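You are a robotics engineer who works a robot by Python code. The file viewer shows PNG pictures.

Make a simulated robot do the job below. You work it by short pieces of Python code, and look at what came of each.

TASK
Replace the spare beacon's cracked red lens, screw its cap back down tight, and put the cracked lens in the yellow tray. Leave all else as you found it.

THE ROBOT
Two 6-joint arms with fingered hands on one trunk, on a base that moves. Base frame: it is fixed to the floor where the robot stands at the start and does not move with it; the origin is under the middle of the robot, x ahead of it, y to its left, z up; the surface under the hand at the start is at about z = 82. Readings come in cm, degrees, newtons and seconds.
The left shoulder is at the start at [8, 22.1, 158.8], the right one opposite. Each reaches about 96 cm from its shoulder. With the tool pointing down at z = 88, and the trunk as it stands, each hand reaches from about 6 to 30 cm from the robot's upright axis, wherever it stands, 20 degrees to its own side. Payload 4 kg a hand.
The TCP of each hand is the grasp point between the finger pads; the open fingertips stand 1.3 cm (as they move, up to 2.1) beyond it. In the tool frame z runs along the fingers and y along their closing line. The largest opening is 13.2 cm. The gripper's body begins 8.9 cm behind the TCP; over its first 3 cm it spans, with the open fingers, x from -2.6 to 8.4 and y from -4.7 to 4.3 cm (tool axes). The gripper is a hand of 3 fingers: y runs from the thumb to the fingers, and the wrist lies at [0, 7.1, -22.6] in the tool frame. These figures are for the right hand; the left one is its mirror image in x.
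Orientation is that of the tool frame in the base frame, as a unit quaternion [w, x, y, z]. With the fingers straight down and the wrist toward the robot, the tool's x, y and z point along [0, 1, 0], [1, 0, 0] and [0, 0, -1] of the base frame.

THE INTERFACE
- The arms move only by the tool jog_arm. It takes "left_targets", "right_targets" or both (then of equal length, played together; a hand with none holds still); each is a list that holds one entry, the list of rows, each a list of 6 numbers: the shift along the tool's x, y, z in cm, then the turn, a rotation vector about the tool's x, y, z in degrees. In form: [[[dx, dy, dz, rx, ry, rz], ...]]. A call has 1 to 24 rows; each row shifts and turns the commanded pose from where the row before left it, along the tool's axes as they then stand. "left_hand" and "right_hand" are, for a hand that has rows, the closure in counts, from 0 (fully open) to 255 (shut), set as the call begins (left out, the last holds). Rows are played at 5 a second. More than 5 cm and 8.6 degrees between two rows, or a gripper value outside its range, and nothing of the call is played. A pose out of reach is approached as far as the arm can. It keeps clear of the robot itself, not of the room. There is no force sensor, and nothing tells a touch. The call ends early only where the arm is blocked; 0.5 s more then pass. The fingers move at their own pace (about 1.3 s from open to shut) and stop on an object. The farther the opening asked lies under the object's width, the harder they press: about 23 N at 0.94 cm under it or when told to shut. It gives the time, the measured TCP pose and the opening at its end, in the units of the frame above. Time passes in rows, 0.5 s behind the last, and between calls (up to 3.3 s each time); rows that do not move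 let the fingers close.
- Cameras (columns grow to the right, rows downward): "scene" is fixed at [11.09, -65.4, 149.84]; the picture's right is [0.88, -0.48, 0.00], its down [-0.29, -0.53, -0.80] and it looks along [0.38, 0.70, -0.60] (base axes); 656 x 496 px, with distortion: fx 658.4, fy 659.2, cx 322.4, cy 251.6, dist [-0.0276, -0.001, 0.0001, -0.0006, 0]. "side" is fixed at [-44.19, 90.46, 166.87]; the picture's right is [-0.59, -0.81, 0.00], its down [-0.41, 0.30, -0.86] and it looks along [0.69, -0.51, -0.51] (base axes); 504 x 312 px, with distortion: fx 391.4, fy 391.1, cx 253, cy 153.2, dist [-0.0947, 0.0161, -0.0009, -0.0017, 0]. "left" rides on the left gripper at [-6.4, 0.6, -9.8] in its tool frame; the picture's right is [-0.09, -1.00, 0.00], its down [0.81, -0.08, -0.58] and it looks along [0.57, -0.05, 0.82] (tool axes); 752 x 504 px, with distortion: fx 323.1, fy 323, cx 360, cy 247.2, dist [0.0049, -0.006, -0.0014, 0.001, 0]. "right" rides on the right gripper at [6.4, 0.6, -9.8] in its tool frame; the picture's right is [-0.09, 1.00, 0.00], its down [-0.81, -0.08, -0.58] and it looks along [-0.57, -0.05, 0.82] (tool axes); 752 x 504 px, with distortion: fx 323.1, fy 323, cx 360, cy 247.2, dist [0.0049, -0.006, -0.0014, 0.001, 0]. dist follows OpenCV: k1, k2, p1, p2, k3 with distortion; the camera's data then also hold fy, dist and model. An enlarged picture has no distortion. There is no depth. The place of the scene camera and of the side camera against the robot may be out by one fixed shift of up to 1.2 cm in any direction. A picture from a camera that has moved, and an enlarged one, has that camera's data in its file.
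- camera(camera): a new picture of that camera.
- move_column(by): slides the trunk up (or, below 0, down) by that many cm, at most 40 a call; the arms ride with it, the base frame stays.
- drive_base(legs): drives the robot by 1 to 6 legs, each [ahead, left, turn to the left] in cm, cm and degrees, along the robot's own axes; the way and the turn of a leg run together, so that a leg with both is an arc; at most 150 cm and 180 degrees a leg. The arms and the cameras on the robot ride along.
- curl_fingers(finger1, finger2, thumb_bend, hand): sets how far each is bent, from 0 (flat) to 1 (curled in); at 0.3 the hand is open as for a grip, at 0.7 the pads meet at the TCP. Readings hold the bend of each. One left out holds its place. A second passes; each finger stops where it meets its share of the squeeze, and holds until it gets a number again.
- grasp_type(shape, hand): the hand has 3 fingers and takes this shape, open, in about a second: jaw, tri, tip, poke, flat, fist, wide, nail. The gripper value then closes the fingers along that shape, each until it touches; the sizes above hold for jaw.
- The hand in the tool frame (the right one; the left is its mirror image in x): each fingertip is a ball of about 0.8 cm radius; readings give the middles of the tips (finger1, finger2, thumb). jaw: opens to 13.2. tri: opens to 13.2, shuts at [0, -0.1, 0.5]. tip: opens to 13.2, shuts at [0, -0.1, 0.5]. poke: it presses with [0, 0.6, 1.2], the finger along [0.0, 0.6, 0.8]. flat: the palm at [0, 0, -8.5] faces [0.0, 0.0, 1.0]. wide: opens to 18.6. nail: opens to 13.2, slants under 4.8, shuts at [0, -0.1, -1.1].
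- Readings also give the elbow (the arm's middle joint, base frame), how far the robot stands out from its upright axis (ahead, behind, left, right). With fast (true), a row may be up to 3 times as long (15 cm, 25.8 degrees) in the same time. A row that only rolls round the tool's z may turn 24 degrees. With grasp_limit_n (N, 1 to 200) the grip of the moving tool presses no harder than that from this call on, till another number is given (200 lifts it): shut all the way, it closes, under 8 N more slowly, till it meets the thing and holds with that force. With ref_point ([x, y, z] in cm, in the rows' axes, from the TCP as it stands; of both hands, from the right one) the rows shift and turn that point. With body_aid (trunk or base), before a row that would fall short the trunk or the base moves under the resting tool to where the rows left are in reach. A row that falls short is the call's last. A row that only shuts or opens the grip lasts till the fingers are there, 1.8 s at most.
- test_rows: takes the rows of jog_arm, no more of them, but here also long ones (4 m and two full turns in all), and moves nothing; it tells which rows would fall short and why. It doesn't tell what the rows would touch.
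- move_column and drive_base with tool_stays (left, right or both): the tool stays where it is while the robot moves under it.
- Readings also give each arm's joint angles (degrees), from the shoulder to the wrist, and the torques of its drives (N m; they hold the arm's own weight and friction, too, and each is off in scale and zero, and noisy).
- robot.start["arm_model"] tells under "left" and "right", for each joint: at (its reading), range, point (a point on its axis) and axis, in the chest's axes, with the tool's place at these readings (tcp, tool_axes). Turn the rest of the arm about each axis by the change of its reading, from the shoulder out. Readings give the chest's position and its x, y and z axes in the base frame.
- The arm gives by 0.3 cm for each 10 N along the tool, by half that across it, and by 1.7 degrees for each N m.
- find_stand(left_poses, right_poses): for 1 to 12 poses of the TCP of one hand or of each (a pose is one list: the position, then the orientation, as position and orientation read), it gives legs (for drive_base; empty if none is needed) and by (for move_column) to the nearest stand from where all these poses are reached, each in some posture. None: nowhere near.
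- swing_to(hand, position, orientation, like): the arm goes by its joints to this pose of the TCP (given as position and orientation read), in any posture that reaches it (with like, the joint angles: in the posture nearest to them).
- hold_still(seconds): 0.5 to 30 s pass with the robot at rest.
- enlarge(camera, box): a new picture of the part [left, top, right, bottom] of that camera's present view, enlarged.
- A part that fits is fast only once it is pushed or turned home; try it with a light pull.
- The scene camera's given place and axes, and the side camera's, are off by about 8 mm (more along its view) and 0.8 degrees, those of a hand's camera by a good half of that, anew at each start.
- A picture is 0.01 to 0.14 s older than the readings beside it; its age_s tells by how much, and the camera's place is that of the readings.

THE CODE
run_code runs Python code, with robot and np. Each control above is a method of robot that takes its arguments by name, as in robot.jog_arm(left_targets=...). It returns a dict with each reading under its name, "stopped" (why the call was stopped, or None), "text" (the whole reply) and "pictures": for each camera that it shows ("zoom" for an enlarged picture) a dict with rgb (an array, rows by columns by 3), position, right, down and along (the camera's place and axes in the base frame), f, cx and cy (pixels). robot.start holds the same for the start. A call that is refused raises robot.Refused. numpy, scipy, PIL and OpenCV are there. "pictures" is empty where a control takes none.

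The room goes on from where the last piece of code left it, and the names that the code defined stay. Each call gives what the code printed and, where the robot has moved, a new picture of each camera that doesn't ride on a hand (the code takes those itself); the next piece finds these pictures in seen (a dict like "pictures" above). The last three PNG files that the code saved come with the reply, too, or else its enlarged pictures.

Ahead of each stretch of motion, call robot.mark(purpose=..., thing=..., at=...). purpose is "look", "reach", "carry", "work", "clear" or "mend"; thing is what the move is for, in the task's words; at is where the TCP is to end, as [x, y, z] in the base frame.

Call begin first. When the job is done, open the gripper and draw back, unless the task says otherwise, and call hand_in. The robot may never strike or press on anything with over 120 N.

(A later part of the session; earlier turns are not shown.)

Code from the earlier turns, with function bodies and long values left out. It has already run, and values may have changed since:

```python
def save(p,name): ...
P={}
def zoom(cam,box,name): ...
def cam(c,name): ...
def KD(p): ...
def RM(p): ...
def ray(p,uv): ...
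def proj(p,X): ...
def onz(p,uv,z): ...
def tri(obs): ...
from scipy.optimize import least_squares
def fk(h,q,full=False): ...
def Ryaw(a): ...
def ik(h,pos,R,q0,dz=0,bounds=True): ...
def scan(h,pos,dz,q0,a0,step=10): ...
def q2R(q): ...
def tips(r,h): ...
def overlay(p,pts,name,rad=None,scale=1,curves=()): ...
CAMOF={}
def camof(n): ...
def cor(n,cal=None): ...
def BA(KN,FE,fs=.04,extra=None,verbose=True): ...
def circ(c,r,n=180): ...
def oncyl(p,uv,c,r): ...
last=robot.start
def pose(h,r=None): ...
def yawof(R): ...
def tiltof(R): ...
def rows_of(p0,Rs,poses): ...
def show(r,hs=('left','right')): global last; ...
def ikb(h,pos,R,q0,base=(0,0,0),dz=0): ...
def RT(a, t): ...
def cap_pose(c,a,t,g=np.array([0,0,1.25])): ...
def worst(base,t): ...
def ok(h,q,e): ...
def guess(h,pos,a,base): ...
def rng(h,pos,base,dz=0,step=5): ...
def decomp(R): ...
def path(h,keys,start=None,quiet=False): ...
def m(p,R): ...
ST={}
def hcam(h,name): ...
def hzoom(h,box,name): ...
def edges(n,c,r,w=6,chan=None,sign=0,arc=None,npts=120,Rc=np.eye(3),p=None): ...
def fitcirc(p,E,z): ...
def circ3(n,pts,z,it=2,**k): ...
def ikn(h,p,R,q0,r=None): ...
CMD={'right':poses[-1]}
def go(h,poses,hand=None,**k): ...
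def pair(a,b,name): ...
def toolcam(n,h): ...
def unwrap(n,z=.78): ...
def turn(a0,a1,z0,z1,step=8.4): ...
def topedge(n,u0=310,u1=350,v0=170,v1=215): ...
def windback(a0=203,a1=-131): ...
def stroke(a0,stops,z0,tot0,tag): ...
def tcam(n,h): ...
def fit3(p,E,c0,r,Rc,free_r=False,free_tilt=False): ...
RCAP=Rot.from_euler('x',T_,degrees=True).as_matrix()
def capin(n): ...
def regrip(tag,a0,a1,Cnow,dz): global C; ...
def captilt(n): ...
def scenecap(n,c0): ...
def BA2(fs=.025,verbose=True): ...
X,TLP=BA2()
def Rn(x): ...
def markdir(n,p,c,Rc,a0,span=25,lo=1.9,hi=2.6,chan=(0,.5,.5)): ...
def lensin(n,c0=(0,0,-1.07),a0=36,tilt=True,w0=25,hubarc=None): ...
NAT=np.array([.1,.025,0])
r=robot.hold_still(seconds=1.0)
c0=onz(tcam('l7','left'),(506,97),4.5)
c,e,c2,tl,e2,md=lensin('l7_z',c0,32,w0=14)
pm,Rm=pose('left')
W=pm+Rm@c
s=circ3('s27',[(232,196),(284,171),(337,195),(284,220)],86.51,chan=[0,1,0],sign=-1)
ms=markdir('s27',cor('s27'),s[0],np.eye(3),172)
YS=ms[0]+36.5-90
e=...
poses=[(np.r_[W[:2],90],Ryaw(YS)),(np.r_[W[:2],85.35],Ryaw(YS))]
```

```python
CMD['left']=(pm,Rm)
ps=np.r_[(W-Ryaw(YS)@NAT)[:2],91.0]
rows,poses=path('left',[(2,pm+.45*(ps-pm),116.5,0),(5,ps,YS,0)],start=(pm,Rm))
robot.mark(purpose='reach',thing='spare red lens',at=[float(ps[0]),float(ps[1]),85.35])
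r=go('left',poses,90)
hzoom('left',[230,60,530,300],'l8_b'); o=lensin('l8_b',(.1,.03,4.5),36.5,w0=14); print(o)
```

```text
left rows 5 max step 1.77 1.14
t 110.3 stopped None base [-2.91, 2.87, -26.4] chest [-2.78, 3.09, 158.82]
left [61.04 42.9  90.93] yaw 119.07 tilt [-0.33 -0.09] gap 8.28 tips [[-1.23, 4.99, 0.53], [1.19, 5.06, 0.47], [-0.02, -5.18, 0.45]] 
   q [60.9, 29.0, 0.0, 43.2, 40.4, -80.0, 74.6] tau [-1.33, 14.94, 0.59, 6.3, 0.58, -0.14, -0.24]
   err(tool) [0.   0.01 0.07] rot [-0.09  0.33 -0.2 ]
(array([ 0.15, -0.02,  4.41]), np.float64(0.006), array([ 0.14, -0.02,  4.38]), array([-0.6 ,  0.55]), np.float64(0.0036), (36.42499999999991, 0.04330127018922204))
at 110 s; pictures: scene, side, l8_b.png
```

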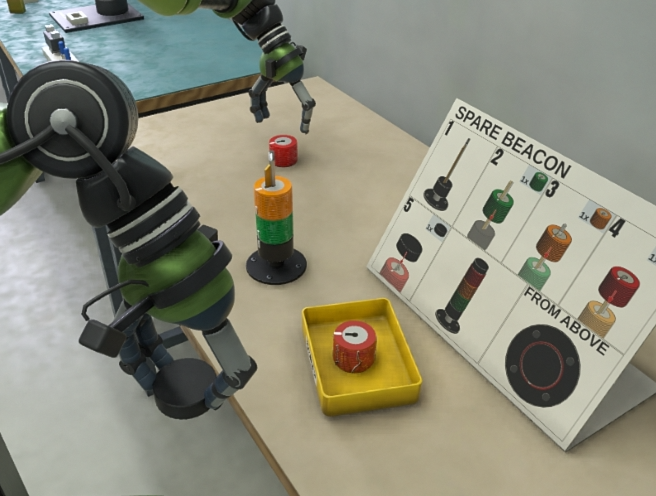

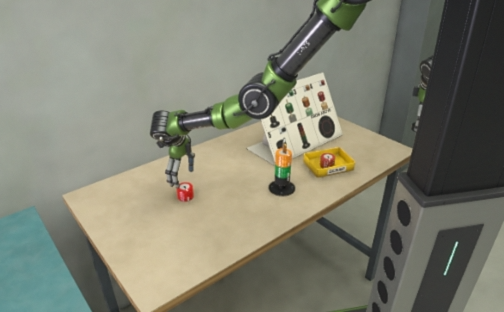

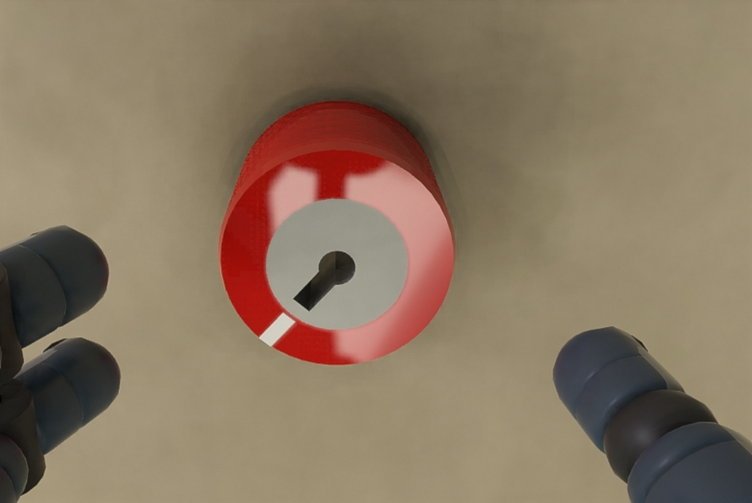

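```python
robot.mark(purpose='reach',thing='spare red lens',at=[float(ps[0]),float(ps[1]),85.35])
r=robot.move_column(by=-5.55); show(r); print(r['trunk travel left (down, up)'])
CMD['left']=(CMD['left'][0]-[0,0,5.55],CMD['left'][1])
hzoom('left',[230,130,530,370],'l9_b'); o=lensin('l9_b',(.1,.03,-1.15),36.5,w0=14); print(o)
assert np.linalg.norm(o[0]-[.1,.025,-1.15])<.3 and o[1]<.01
r=go('left',[CMD['left']],255,grasp_limit_n=15)
hzoom('left',[230,130,530,370],'l10_b'); o=lensin('l10_b',(.1,.03,-1.15),36.5,w0=14); print(o)
```

```text
t 111.6 stopped None base [-2.91, 2.87, -26.4] chest [-2.82, 2.96, 153.14]
left [60.93 43.   85.58] yaw 118.96 tilt [-0.33 -0.09] gap 8.28 tips [[-1.23, 4.99, 0.53], [1.19, 5.06, 0.47], [-0.02, -5.18, 0.45]] 
   q [60.9, 28.8, 0.0, 43.4, 40.4, -80.1, 74.6] tau [-1.47, 16.23, 0.95, 6.46, 0.59, -0.14, -0.24]
right [ 18.44 -28.1  101.45] yaw 125.54 tilt [-2.45  3.9 ] gap 4.29 tips [[1.23, 2.94, 0.49], [-1.19, 2.88, 0.55], [-0.04, -2.93, 0.35]] 
   q [-16.4, -25.3, 0.0, 133.1, -23.9, -81.5, -137.5] tau [0.88, 2.28, -1.43, 12.13, -0.32, 0.43, 0.31]
[-78.4, 5.6]
(array([ 0.11, -0.02, -1.16]), np.float64(0.0047), array([ 0.1 , -0.02, -1.18]), array([-0.4,  0. ]), np.float64(0.0037), (36.54999999999991, 0.021650635094609735))
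t 114.1 stopped None base [-2.91, 2.87, -26.4] chest [-2.8, 2.97, 153.14]
left [60.94 43.   85.57] yaw 118.96 tilt [-0.33 -0.09] gap 4.99 tips [[-1.19, 3.26, 0.47], [1.21, 3.33, 0.43], [0.01, -3.21, 0.26]] 
   q [60.9, 28.8, 0.0, 43.4, 40.4, -80.1, 74.6] tau [-0.96, 15.35, 1.15, 6.77, 0.48, -0.28, -0.12]
   err(tool) [ 0.04  0.14 -0.12] rot [-0.09  0.33 -0.09]
(array([ 0.13,  0.21, -1.28]), np.float64(0.0068), array([ 0.13,  0.21, -1.28]), array([-0.11, -1.01]), np.float64(0.0036), (37.149999999999906, 0.0165359456941551))
at 114 s; pictures: scene, side, l9_b.png, l10_b.png
```

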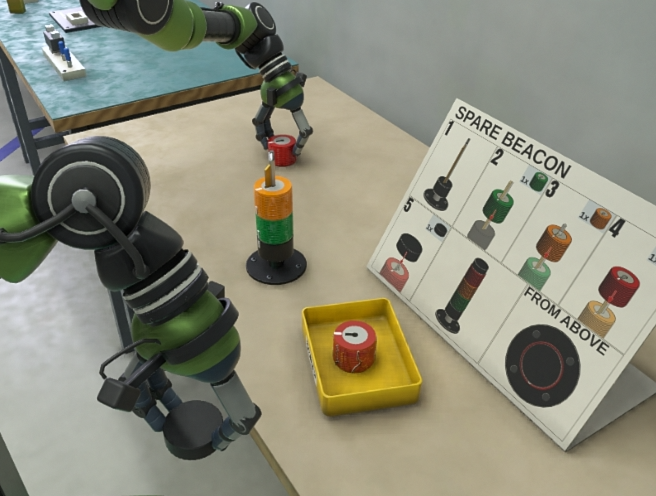

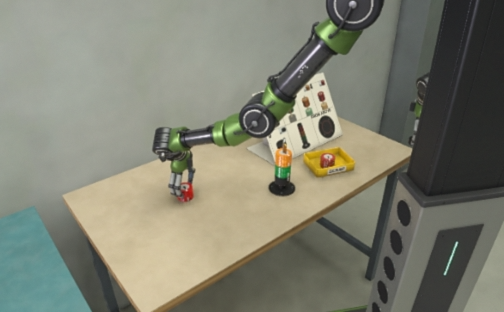

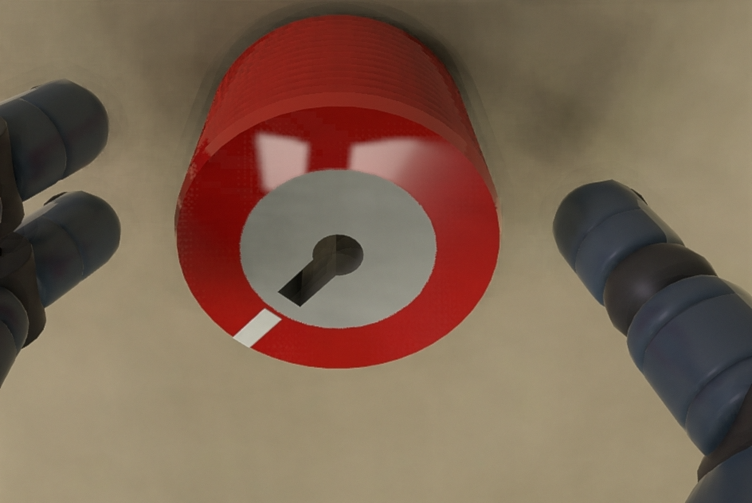

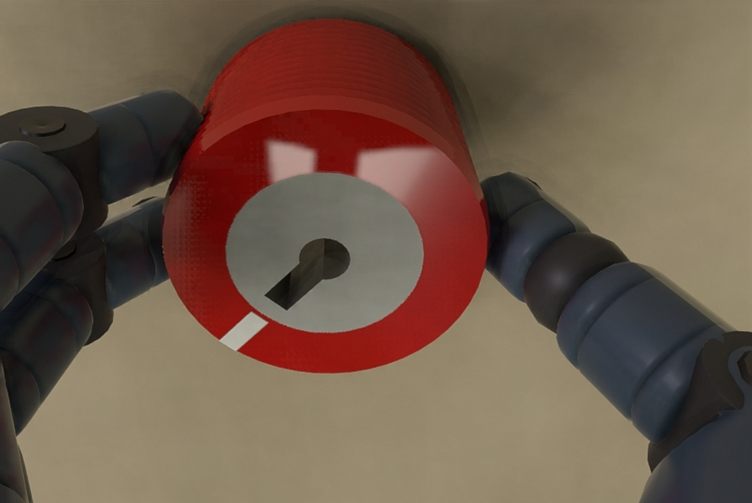

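```python
show(last,['right'])
hzoom('right',[200,100,540,340],'r21_b')
zoom('scene',[130,370,290,490],'s28'); ST['s28']=last
pair('r20_b','r21_b','a.png')
```

```text
t 114.1 stopped None base [-2.91, 2.87, -26.4] chest [-2.8, 2.97, 153.14]
right [ 18.46 -28.09 101.41] yaw 125.54 tilt [-2.45  3.9 ] gap 4.29 tips [[1.23, 2.94, 0.49], [-1.19, 2.88, 0.55], [-0.04, -2.93, 0.35]] 
   q [-16.4, -25.3, 0.0, 133.0, -23.9, -81.5, -137.5] tau [0.91, 1.77, -0.96, 12.24, -0.29, 0.46, 0.23]
at 114 s; pictures: r21_b.png, s28.png, a.png
```

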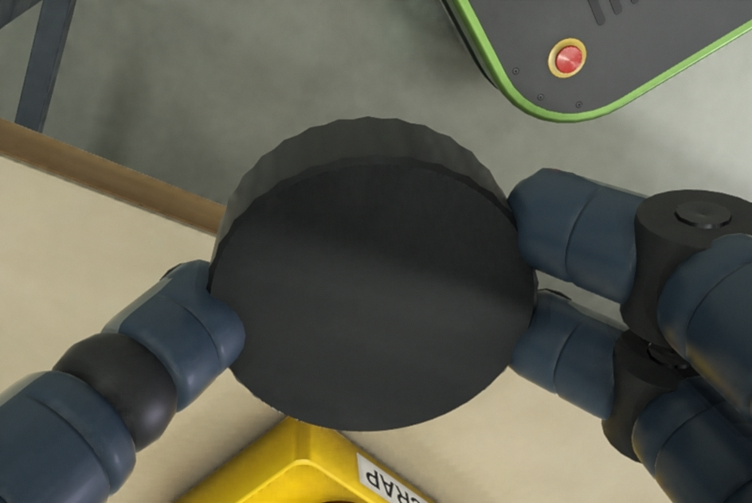

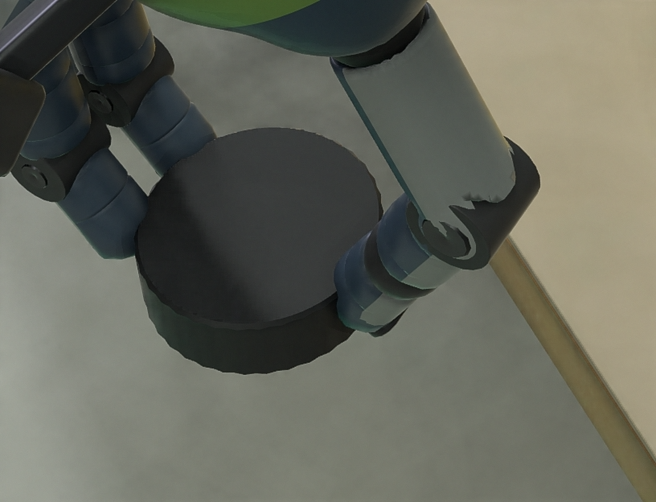

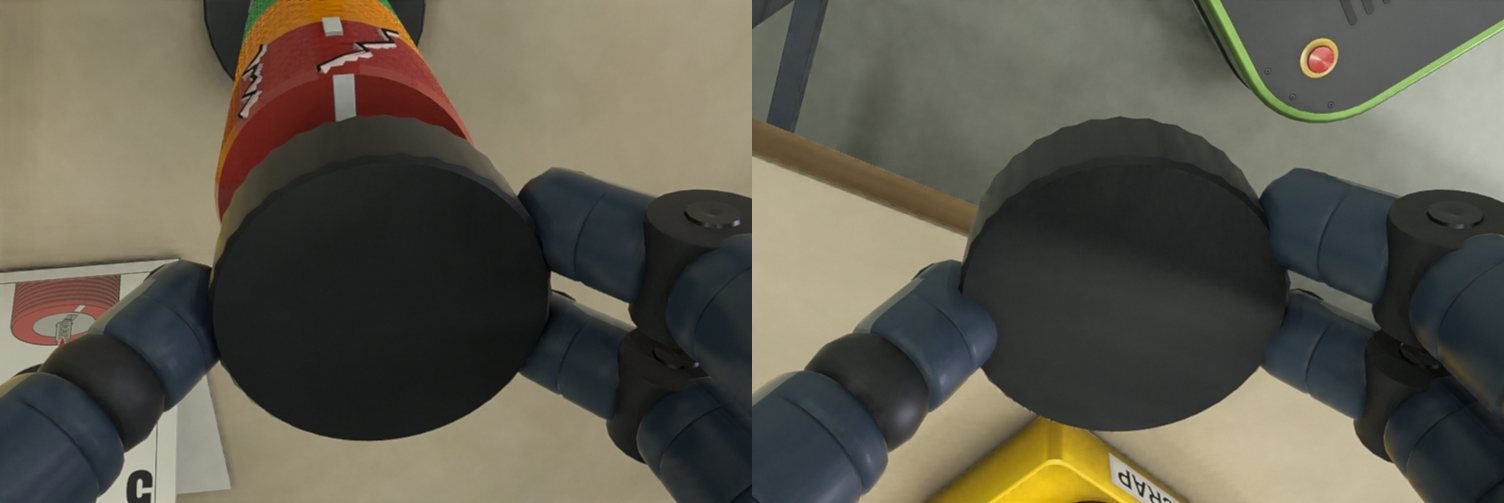

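```python
def capfit(n,c0,R0_,arcs,ws=(14,8,4),rr=2.69):
    p=tcam(n,'right'); c=np.array(c0,float); Rc=R0_
    for w in ws:
        E=edges(n,c,rr,w=w,sign=1,arc=arcs,npts=360,Rc=Rc,p=p); x,e=fit3(p,E,c,rr,np.eye(3),free_tilt=True); c=x[:3]; Rc=Rn(x[3:])
    return c,np.degrees(x[3:]),round(e,4),Rc
for n,c0 in [('r17_1',(0,.3,-.5)),('r20_b',(0,.25,-.5)),('r21_b',(-.1,.1,-.1))]:
    c,t,e,Rc=capfit(n,c0,np.eye(3) if n=='r21_b' else RCAP,[(-60,45),(130,235)])
    T=np.array(ST[n]['right_fingertips']); Q=(T-c)@Rc
    print(n,c,t,e,'tips below top',Q[:,2],'radius',np.hypot(Q[:,0],Q[:,1]))
overlay(tcam('r21_b','right'),T,'a.png',.8,curves=[c+circ([0,0,0],2.69)@Rc.T,c+circ([0,0,1.6],2.69)@Rc.T])
pm_,Rm_=pose('right')
overlay(cor('s28'),tips(last,'right'),'b.png',.8,curves=[pm_+(c+circ([0,0,z],2.69)@Rc.T)@Rm_.T for z in (0,1.6)])
```

```text
r17_1 [ 0.04  0.18 -0.36] [-1.13 -4.63] 0.0039 tips below top [0.52 0.63 1.07] radius [3.3  3.19 3.22]
r20_b [ 0.13  0.16 -0.36] [-1.42 -5.08] 0.0033 tips below top [0.59 0.62 0.88] radius [3.11 3.18 3.32]
r21_b [-0.03  0.    0.02] [-1.22 -3.14] 0.0053 tips below top [0.28 0.39 0.49] radius [3.22 3.13 2.91]
at 114 s; pictures: a.png, b.png
```

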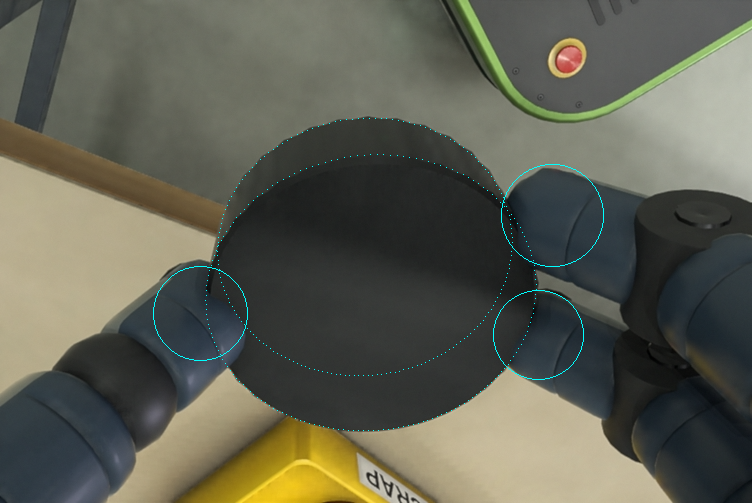

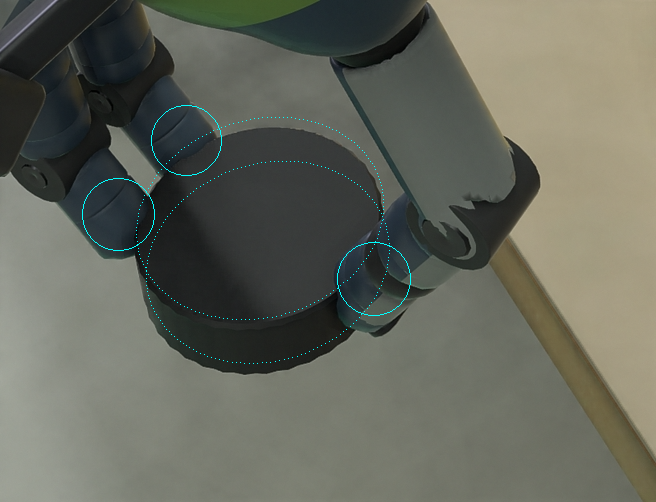

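```python
pr,Rr=pose('right'); pl,Rl=pose('left')
YI=183.6+37.15-90
pI=np.r_[X['hub'][:2]-(Ryaw(YI)@np.array([.13,.21,0]))[:2],108.2]
CAPDOWN=np.array([36.5,-31,83.75])
rowsR,posesR=path('right',[(4,[27.5,-29.5,98.5],125.5,4.2),(8,[35.3,-30.8,90.5],125.5,3.4),(12,CAPDOWN+[0,0,1.3],125.5,3.2),(15,CAPDOWN,125.5,3.2)],start=(pr,Rr))
rowsL,posesL=path('left',[(2,pl+[-.1,-.2,3.5],119.5,0),(6,[57,35.5,99],122,0),(11,[48.5,19.5,108.2],128,0),(15,pI,YI,0)],start=(pl,Rl))
tx=robot.test_rows(right_targets=[rowsR],left_targets=[rowsL])['text']; print(tx); assert 'every row' in tx
print(robot.test_rows(left_targets=[rowsL+[[0,0,7.3,0,0,0]]])['text'])
robot.mark(purpose='mend',thing='cap',at=[float(v) for v in CAPDOWN])
r=robot.jog_arm(right_targets=[rowsR],left_targets=[rowsL]); show(r)
CMD['right']=posesR[-1]; CMD['left']=posesL[-1]
hzoom('right',[200,100,540,340],'r22_b'); print(capfit('r22_b',(-.03,0,.02),np.eye(3),[(-60,45),(130,235)])[:3])
hzoom('left',[230,130,530,370],'l11_b'); o=lensin('l11_b',(.13,.21,-1.28),37,w0=10); print(o)
zoom('scene',[212,90,342,210],'s29'); ST['s29']=last
```

```text
right rows 15 max step 3.26 0.24
left rows 15 max step 4.65 1.37
every row is in reach
left fingertips at the last pose, as now bent (base frame): [[43.5, 14.5, 107.5], [41.7, 13.0, 107.5], [46.9, 8.8, 107.7]]
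right fingertips at the last pose, as now bent (base frame): [[33.6, -29.4, 83.3], [35.5, -28.0, 83.3], [37.9, -33.5, 83.2]]
every row is in reach
left fingertips at the last pose, as now bent (base frame): [[43.6, 14.5, 100.2], [41.7, 13.0, 100.2], [46.9, 8.8, 100.4]]
t 118.2 stopped None base [-2.91, 2.87, -26.4] chest [-2.9, 2.85, 153.24]
left [ 44.79  11.09 108.07] yaw 130.75 tilt [0.32 0.12] gap 5.03 tips [[-1.19, 3.26, 0.47], [1.21, 3.33, 0.43], [0.01, -3.21, 0.26]] 
   q [20.7, -13.3, 0.0, 135.2, 26.1, -90.2, 144.0] tau [-0.76, 3.0, 0.55, 7.23, 0.35, 0.44, -0.22]
right [ 36.45 -31.12  83.76] yaw 125.27 tilt [-2.1   2.82] gap 4.3 tips [[1.23, 2.94, 0.49], [-1.19, 2.88, 0.55], [-0.04, -2.93, 0.35]] 
   q [-17.6, 3.3, 0.0, 77.5, -30.5, -57.7, -122.7] tau [0.73, 8.71, -1.94, 11.31, -0.28, 0.29, 0.2]
(array([-0.03, -0.03,  0.04]), array([-1.2, -3. ]), np.float64(0.0047))
(array([ 0.12,  0.19, -1.27]), np.float64(0.005), array([ 0.13,  0.19, -1.26]), array([ 0.1 , -0.41]), np.float64(0.0035), (37.24999999999991, 0.02997394702070483))
at 118 s; pictures: scene, side, r22_b.png, l11_b.png, s29.png
```

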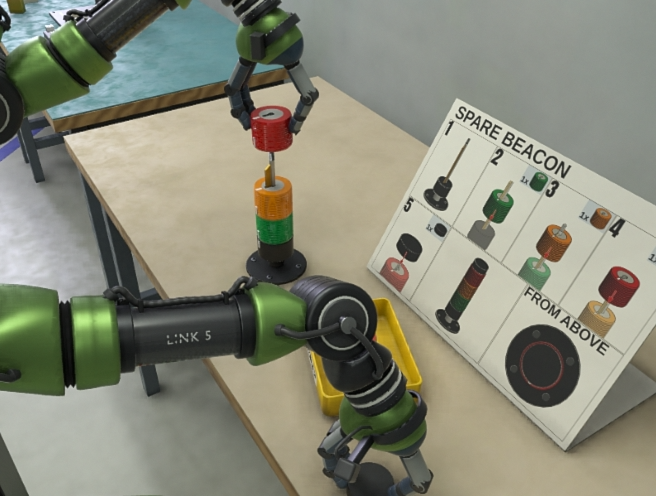

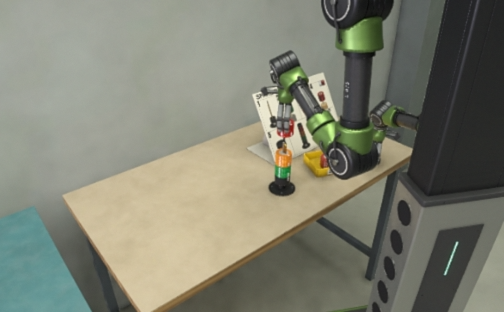

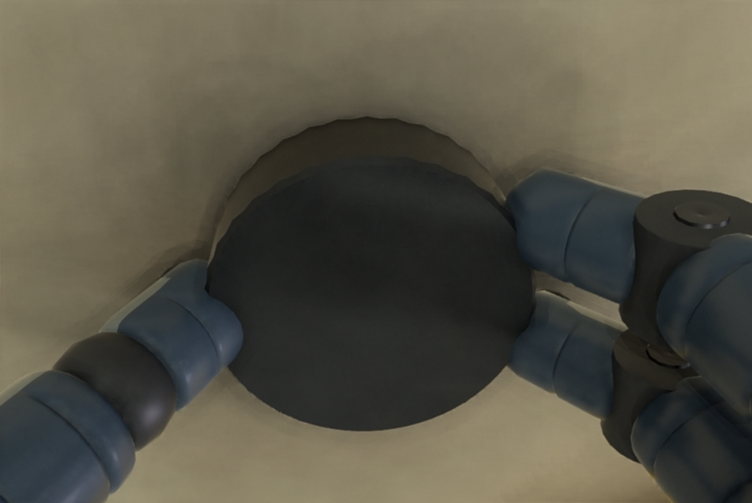

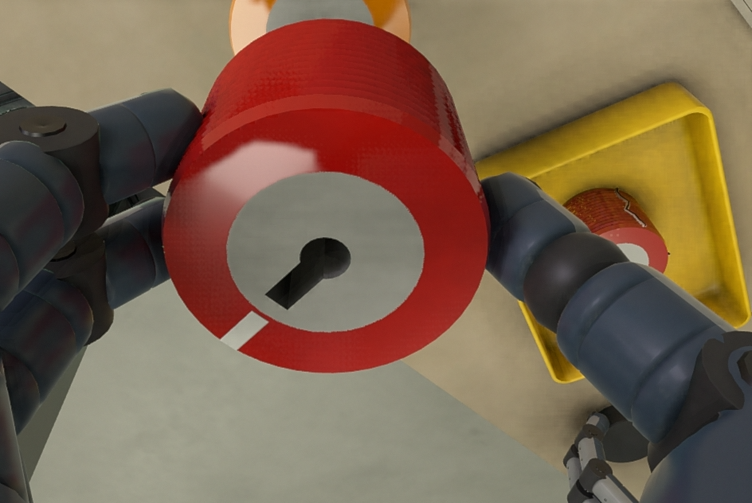

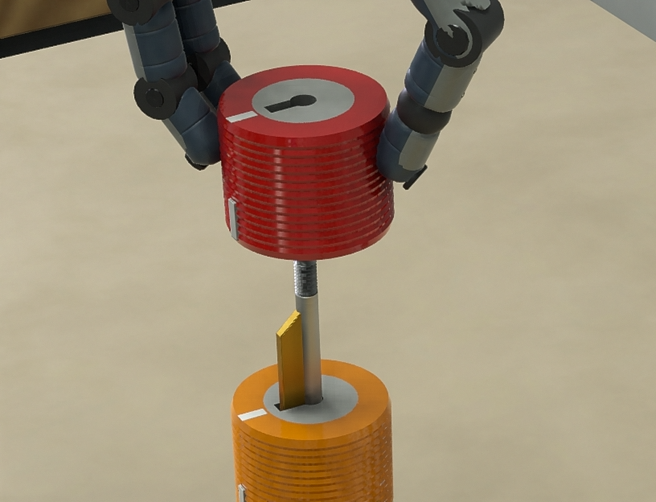

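```python
hzoom('left',[270,40,450,170],'l11_z')
zoom('side',[244,110,328,162],'d29'); ST['d29']=last
def beacon_in(n,g):
    """beacon axis in the left tool frame from the amber hub, and from the flange screws"""
    p=tcam(n,'left'); pm,Rm=pose('left',ST[n]); out={}
    c=Rm.T@(np.r_[X['hub'][:2],97.51]-pm)
    for w in (14,6,3):
        E=edges(n,c,1.715,w=w,sign=-1,chan=[-.5,0,1],arc=[(135,225)],npts=360,p=p)
        Q=np.array([onz(p,e,c[2]) for e in E]); s=least_squares(lambda x:np.hypot(Q[:,0]-x[0],Q[:,1]-x[1])-1.715,c[:2],loss='cauchy',f_scale=.02); c=np.r_[s.x,c[2]]
    out['amber']=(c,round(float(np.median(abs(s.fun))),4)); return out
for n in ['l4_b','l11_z']: print(n,beacon_in(n,0))
def lens_world(n,c0):
    p=cor(n); c=np.array(c0,float)
    for w in (12,5,3):
        E=edges(n,c,1.715,w=w,sign=-1,chan=[-.5,1,.5],npts=240,p=p,arc=[(200,525)]); c,_,e=fitcirc(p,E,c[2])
    return c,_,e
for n,nl,cl in [('s23','l4_b',(.1,.03,-1.18)),('s29','l11_b',(.13,.19,-1.27)),('s22','l3_b',(.07,.03,-1.2))]:
    pm,Rm=pose('left',ST[nl]); w=pm+Rm@np.array(cl); c,rr,e=lens_world(n,w); d=c-np.r_[X['hub'][:2],c[2]]
    print(n,'by reading',w,'by scene',c,round(rr,3),'off axis along scene-right',round(d@[.917,-.398,0],3),'along view',round(d@[.398,.917,0],3))
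pair('d23','d29','a.png')
```

```text
l4_b {'amber': (array([ 0.14,  0.07, 10.93]), 0.0002)}
l11_z {'amber': (array([ 0.11,  0.48, 10.56]), 0.0039)}
s23 by reading [ 44.44  11.45 109.62] by scene [ 44.47  11.41 109.62] 1.72 off axis along scene-right -0.026 along view -0.179
s29 by reading [ 44.56  11.15 109.34] by scene [ 44.56  11.15 109.34] 1.703 off axis along scene-right 0.169 along view -0.381
s22 by reading [ 44.52  11.57 102.16] by scene [ 44.43  11.34 102.16] 1.717 off axis along scene-right -0.031 along view -0.26
at 118 s; pictures: l11_z.png, d29.png, a.png
```

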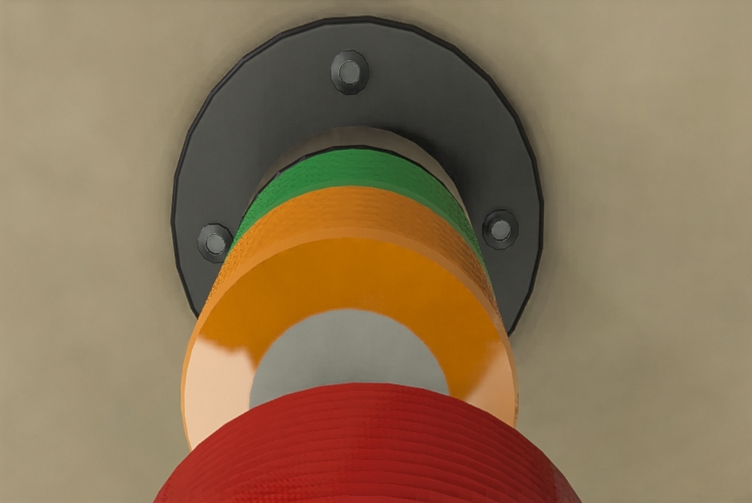

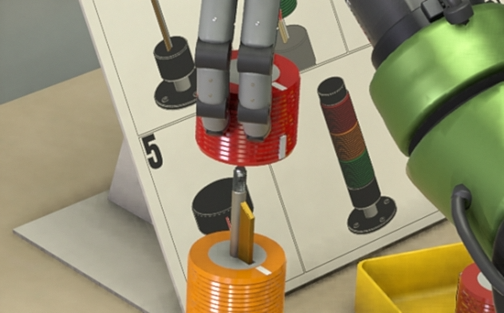

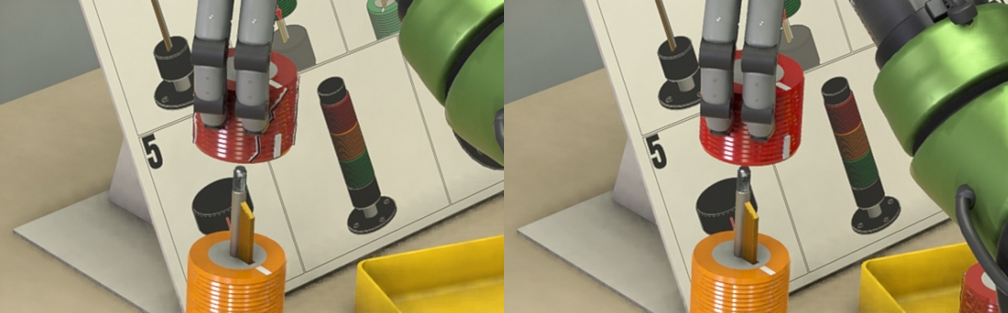

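```python
def go2(pL,pR,**k):
    r=robot.jog_arm(left_targets=[rows_of(*CMD['left'],pL)],right_targets=[rows_of(*CMD['right'],pR)],**k)
    CMD['left']=pL[-1]; CMD['right']=pR[-1]; show(r); return r
p1,R1=CMD['left']; d=R1@np.array([-.12,.27,0])
pL=[(p1+d*f-[0,0,z],R1) for f,z in((.6,.45),(1,.9),(1,1.15))]
robot.mark(purpose='carry',thing='spare red lens',at=[float(v) for v in pL[-1][0]])
r=go2(pL,[CMD['right']]*3,right_hand=125)
hzoom('left',[230,130,530,370],'l12_b'); o=lensin('l12_b',(.13,.21,-1.28),37,w0=10); print(o)
hzoom('left',[270,40,450,170],'l12_z'); print(beacon_in('l12_z',0))
hzoom('right',[200,100,540,340],'r23_b'); print(capfit('r23_b',(-.03,0,.02),np.eye(3),[(-60,45),(130,235)])[:3])
zoom('scene',[222,100,322,176],'s30'); ST['s30']=last
zoom('side',[244,110,328,162],'d30'); ST['d30']=last
pm,Rm=pose('left'); w=pm+Rm@o[0]; c,rr,e=lens_world('s30',w); d=c-np.r_[X['hub'][:2],c[2]]; print(w,c,rr,d@[.917,-.398,0],d@[.398,.917,0])
zc=w[2]-4.55
overlay(cor('d30'),[],'a.png',scale=2,curves=[circ(np.r_[X['hub'][:2],zc],2.8),circ(np.r_[X['hub'][:2],w[2]],2.8),circ(np.r_[X['hub'][:2],97.51],2.8),circ(X['rod'],.3)])
overlay(cor('s30'),[],'b.png',scale=2,curves=[circ(np.r_[X['hub'][:2],zc],2.8),circ(np.r_[X['hub'][:2],w[2]],1.715),circ(X['rod'],.3)])
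```

```text
t 119.3 stopped None base [-2.91, 2.87, -26.4] chest [-2.9, 2.85, 153.24]
left [ 44.74  11.45 106.79] yaw 130.75 tilt [0.32 0.12] gap 5.03 tips [[-1.19, 3.26, 0.47], [1.21, 3.33, 0.43], [0.01, -3.21, 0.26]] 
   q [21.5, -14.5, 0.0, 133.9, 26.6, -88.3, 142.2] tau [-1.55, 2.57, 0.89, 7.14, 0.22, 0.4, -0.12]
right [ 36.43 -31.11  83.73] yaw 125.06 tilt [-2.13  2.93] gap 6.65 tips [[1.11, 4.03, 0.57], [-1.18, 4.09, 0.51], [-0.01, -4.18, 0.35]] 
   q [-17.6, 3.4, 0.0, 77.4, -30.4, -57.7, -122.7] tau [0.22, 9.8, -1.4, 12.36, -0.2, 0.35, 0.21]
(array([ 0.13,  0.19, -1.26]), np.float64(0.0053), array([ 0.13,  0.19, -1.26]), array([ 0.03, -0.44]), np.float64(0.0035), (37.24999999999991, 0.04284784125250798))
{'amber': (array([0.26, 0.08, 9.28]), 0.0036)}
(array([-0.04, -0.02,  0.03]), array([-1.05, -3.71]), np.float64(0.0037))
[ 44.51  11.51 108.05] [ 44.41  11.5  108.05] 1.7021789429750767 -0.11544523168678542 -0.12001806254510904
at 119 s; pictures: scene, side, d30.png, a.png, b.png
```

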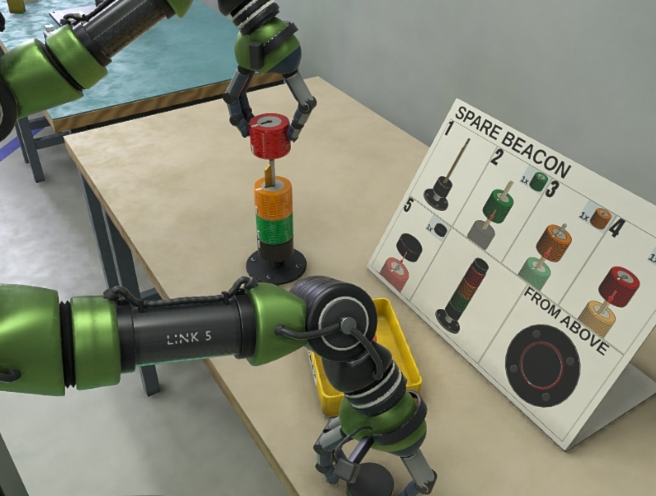

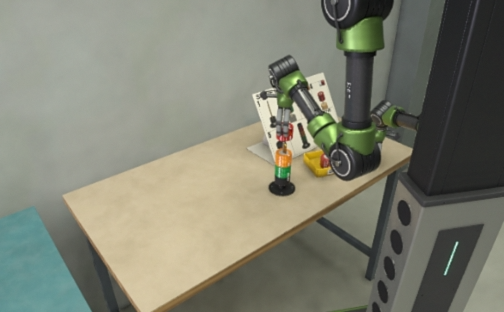

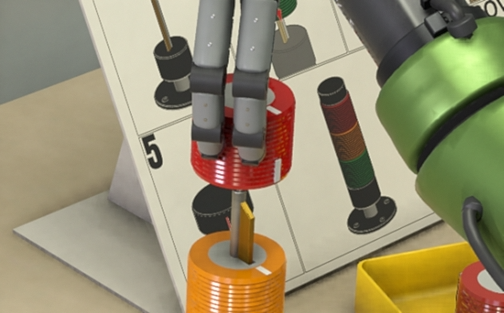

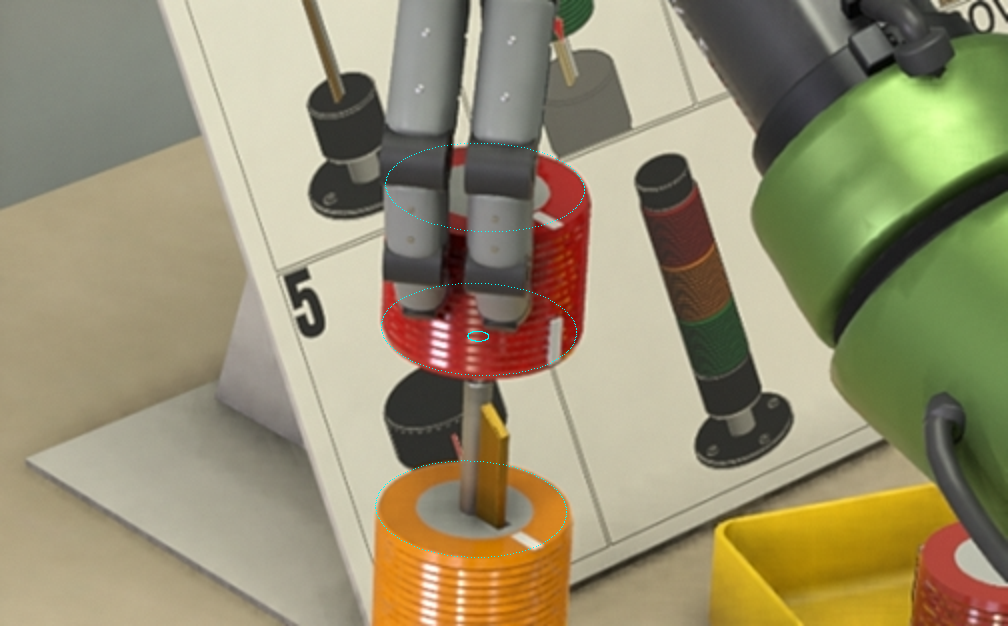

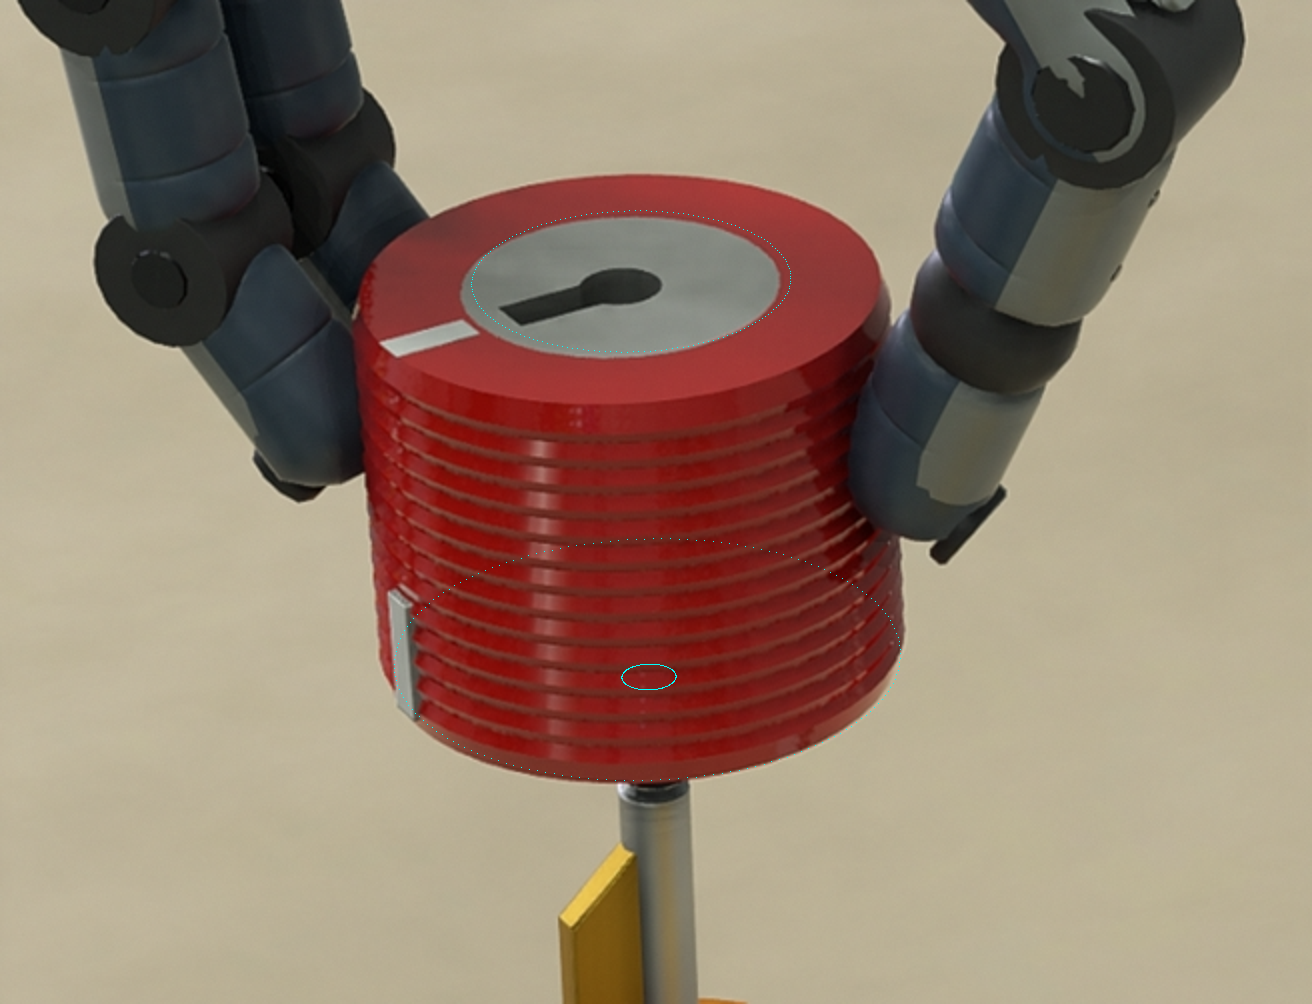

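```python
p1,R1=CMD['left']; d=R1@np.array([-.01,-.1,0])
pL=[(p1+d-[0,0,z],R1) for z in(0.03,.2,.5,.85)]
robot.mark(purpose='carry',thing='spare red lens',at=[float(v) for v in pL[-1][0]])
r=go('left',pL)
def chk(tag):
    hzoom('left',[230,130,530,370],f'l{tag}_b'); o=lensin(f'l{tag}_b',(.13,.19,-1.27),37,w0=12); print(o)
    zoom('scene',[222,110,322,196],f's{tag}'); ST[f's{tag}']=last
    pm,Rm=pose('left'); w=pm+Rm@o[0]; c,rr,e=lens_world(f's{tag}',w); d=c-np.r_[X['hub'][:2],c[2]]; print('top',w,c,rr,d@[.917,-.398,0],d@[.398,.917,0])
chk(31)
```

```text
t 120.4 stopped None base [-2.91, 2.87, -26.4] chest [-2.9, 2.85, 153.24]
left [ 44.75  11.49 106.02] yaw 130.75 tilt [0.32 0.12] gap 4.99 tips [[-1.19, 3.26, 0.47], [1.21, 3.33, 0.43], [0.01, -3.21, 0.26]] 
   q [21.4, -14.8, 0.0, 132.7, 26.5, -86.9, 141.7] tau [-0.46, 2.44, 0.78, 7.6, 0.5, 0.48, -0.17]
   err(tool) [ 0.17 -0.14  0.18] rot [ 0.12 -0.32  0.  ]
(array([ 0.15,  0.19, -1.24]), np.float64(0.0062), array([ 0.14,  0.2 , -1.25]), array([-0.27, -0.78]), np.float64(0.0027), (37.37499999999991, 0.03479852726768741))
top [ 44.5   11.54 107.26] [ 44.57  11.5  107.26] 1.7128691336872093 0.03385096012918131 -0.05267241168959427
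at 120 s; pictures: scene, side, l31_b.png, s31.png
```

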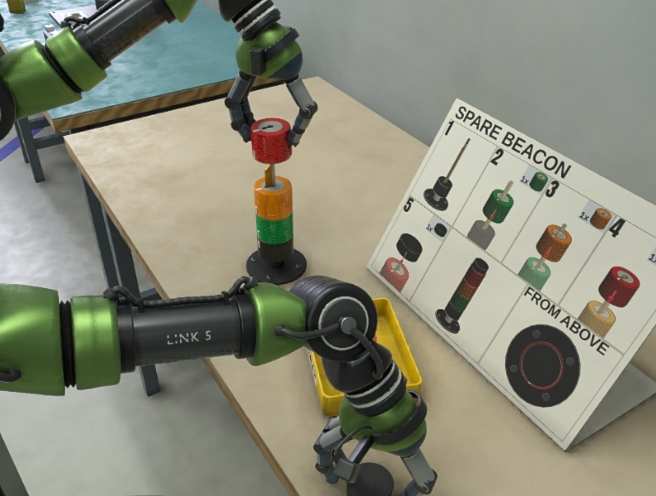

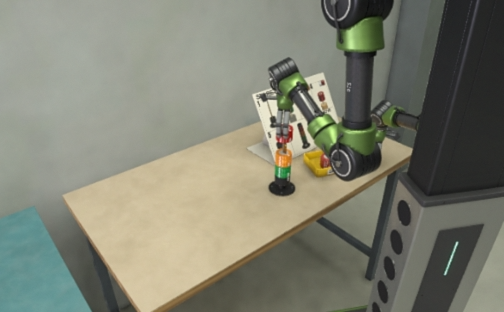

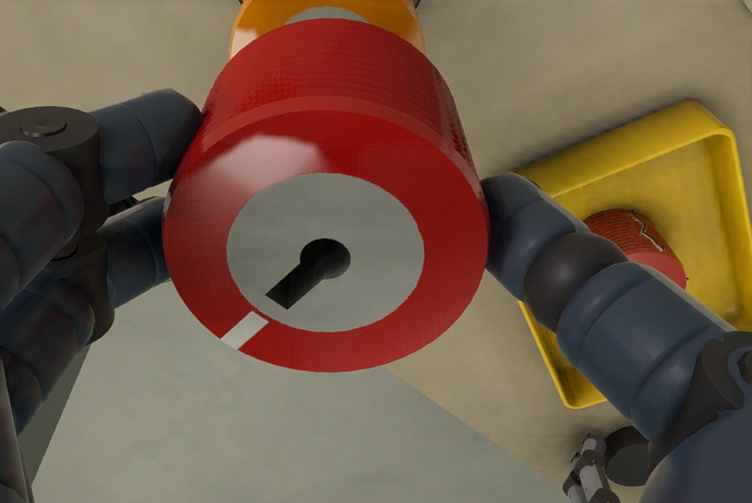

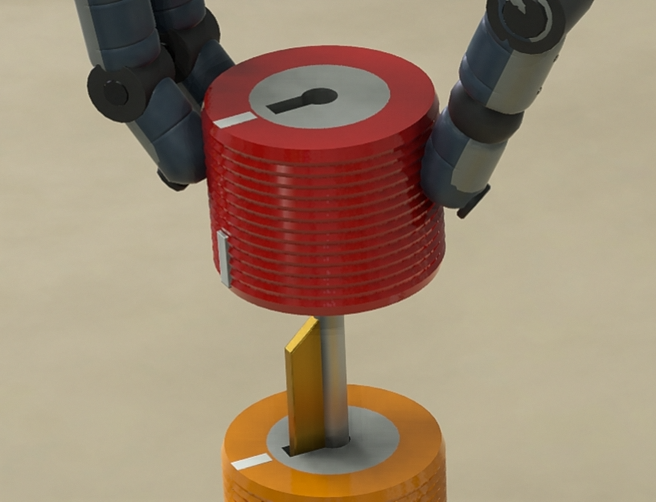

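```python
p1,R1=CMD['left']
pL=[(p1-[0,0,z],R1) for z in(.6,1.3,1.9,2.4,2.8)]
robot.mark(purpose='carry',thing='spare red lens',at=[float(v) for v in pL[-1][0]])
r=go('left',pL); chk(32)
```

```text
t 121.9 stopped None base [-2.91, 2.87, -26.4] chest [-2.93, 2.88, 153.24]
left [ 44.91  11.42 103.12] yaw 130.75 tilt [0.32 0.12] gap 5.01 tips [[-1.19, 3.26, 0.47], [1.22, 3.5, 0.4], [0.01, -3.21, 0.26]] 
   q [21.2, -16.3, 0.0, 128.9, 26.6, -82.1, 139.4] tau [-1.7, 3.12, 0.64, 6.91, 0.62, 0.51, -0.16]
   err(tool) [ 0.09 -0.3   0.28] rot [ 0.12 -0.32  0.  ]
(array([ 0.24,  0.21, -1.22]), np.float64(0.0094), array([ 0.18,  0.22, -1.3 ]), array([-1.38, -0.51]), np.float64(0.0037), (37.44999999999991, 0.03479852726768805))
top [ 44.59  11.42 104.34] [ 44.55  11.6  104.34] 1.783349349431999 -0.02255022149599252 0.03215642918353687
at 122 s; pictures: scene, side, l32_b.png, s32.png
```

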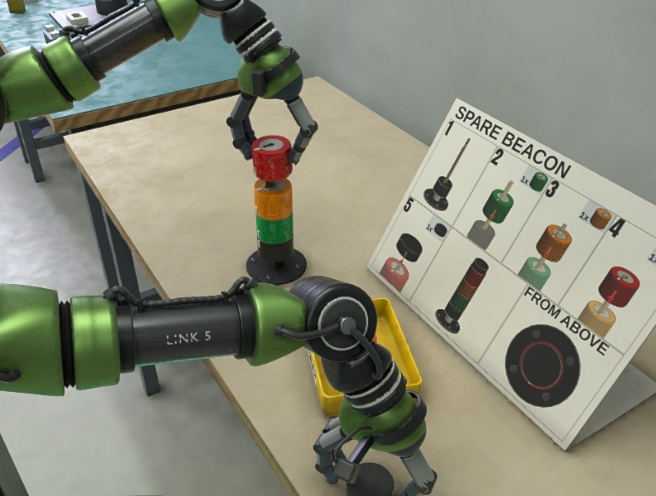

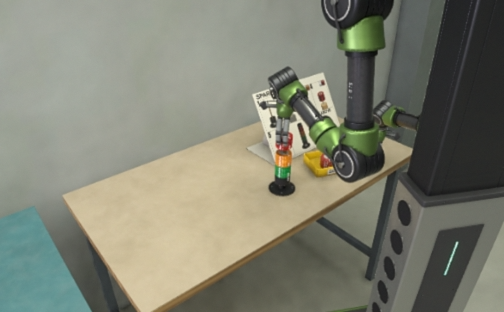

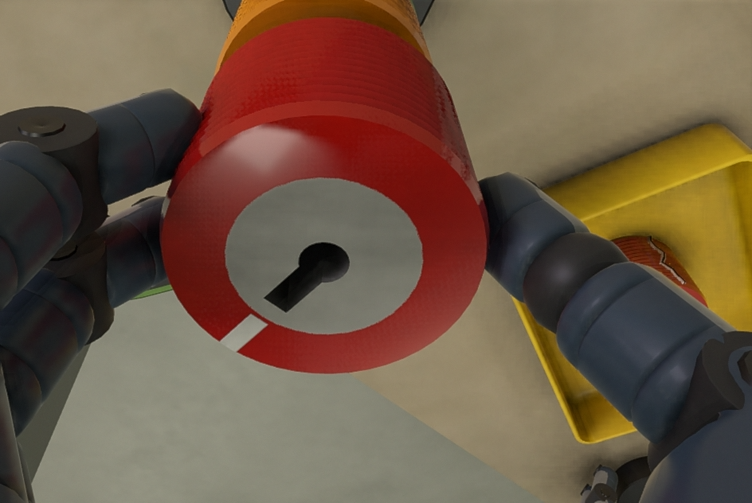

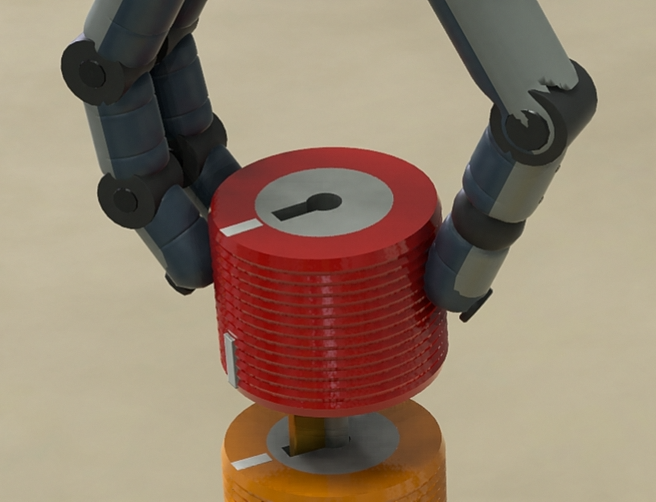

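```python
p1,R1=CMD['left']
pL=[(p1-[0,0,z],R1) for z in(.7,1.4,1.95,2.3,2.45)]
robot.mark(purpose='work',thing='spare red lens',at=[float(v) for v in pL[-1][0]])
r=go('left',pL); chk(33)
c,rr,e=lens_world('s33',X['hub']); print('as seated',c-X['hub'],rr)
zoom('scene',[222,110,322,186],'s33b'); pair('s22','s33b','a.png')
```

```text
t 123.0 stopped None base [-2.91, 2.87, -26.4] chest [-2.92, 2.89, 153.24]
left [ 44.88  11.44 100.91] yaw 130.86 tilt [0.32 0.12] gap 5.01 tips [[-1.19, 3.26, 0.47], [1.22, 3.5, 0.4], [0.01, -3.21, 0.26]] 
   q [21.2, -17.4, 0.0, 125.8, 27.0, -78.3, 137.5] tau [-2.07, 1.97, 0.52, 6.81, 0.64, 0.39, -0.04]
   err(tool) [ 0.1  -0.26  0.04] rot [ 0.12 -0.32 -0.11]
(array([ 0.16,  0.22, -1.3 ]), np.float64(0.0044), array([ 0.15,  0.22, -1.32]), array([-0.33, -0.4 ]), np.float64(0.0022), (37.149999999999906, 0.016535945694154428))
top [ 44.61  11.49 102.21] [ 44.46  11.34 102.21] 1.7160041977187523 -0.004688079205841593 -0.24245601563087993
as seated [0.01 0.03 0.  ] 1.7227160331596807
at 123 s; pictures: scene, side, s33.png, s33b.png, a.png
```

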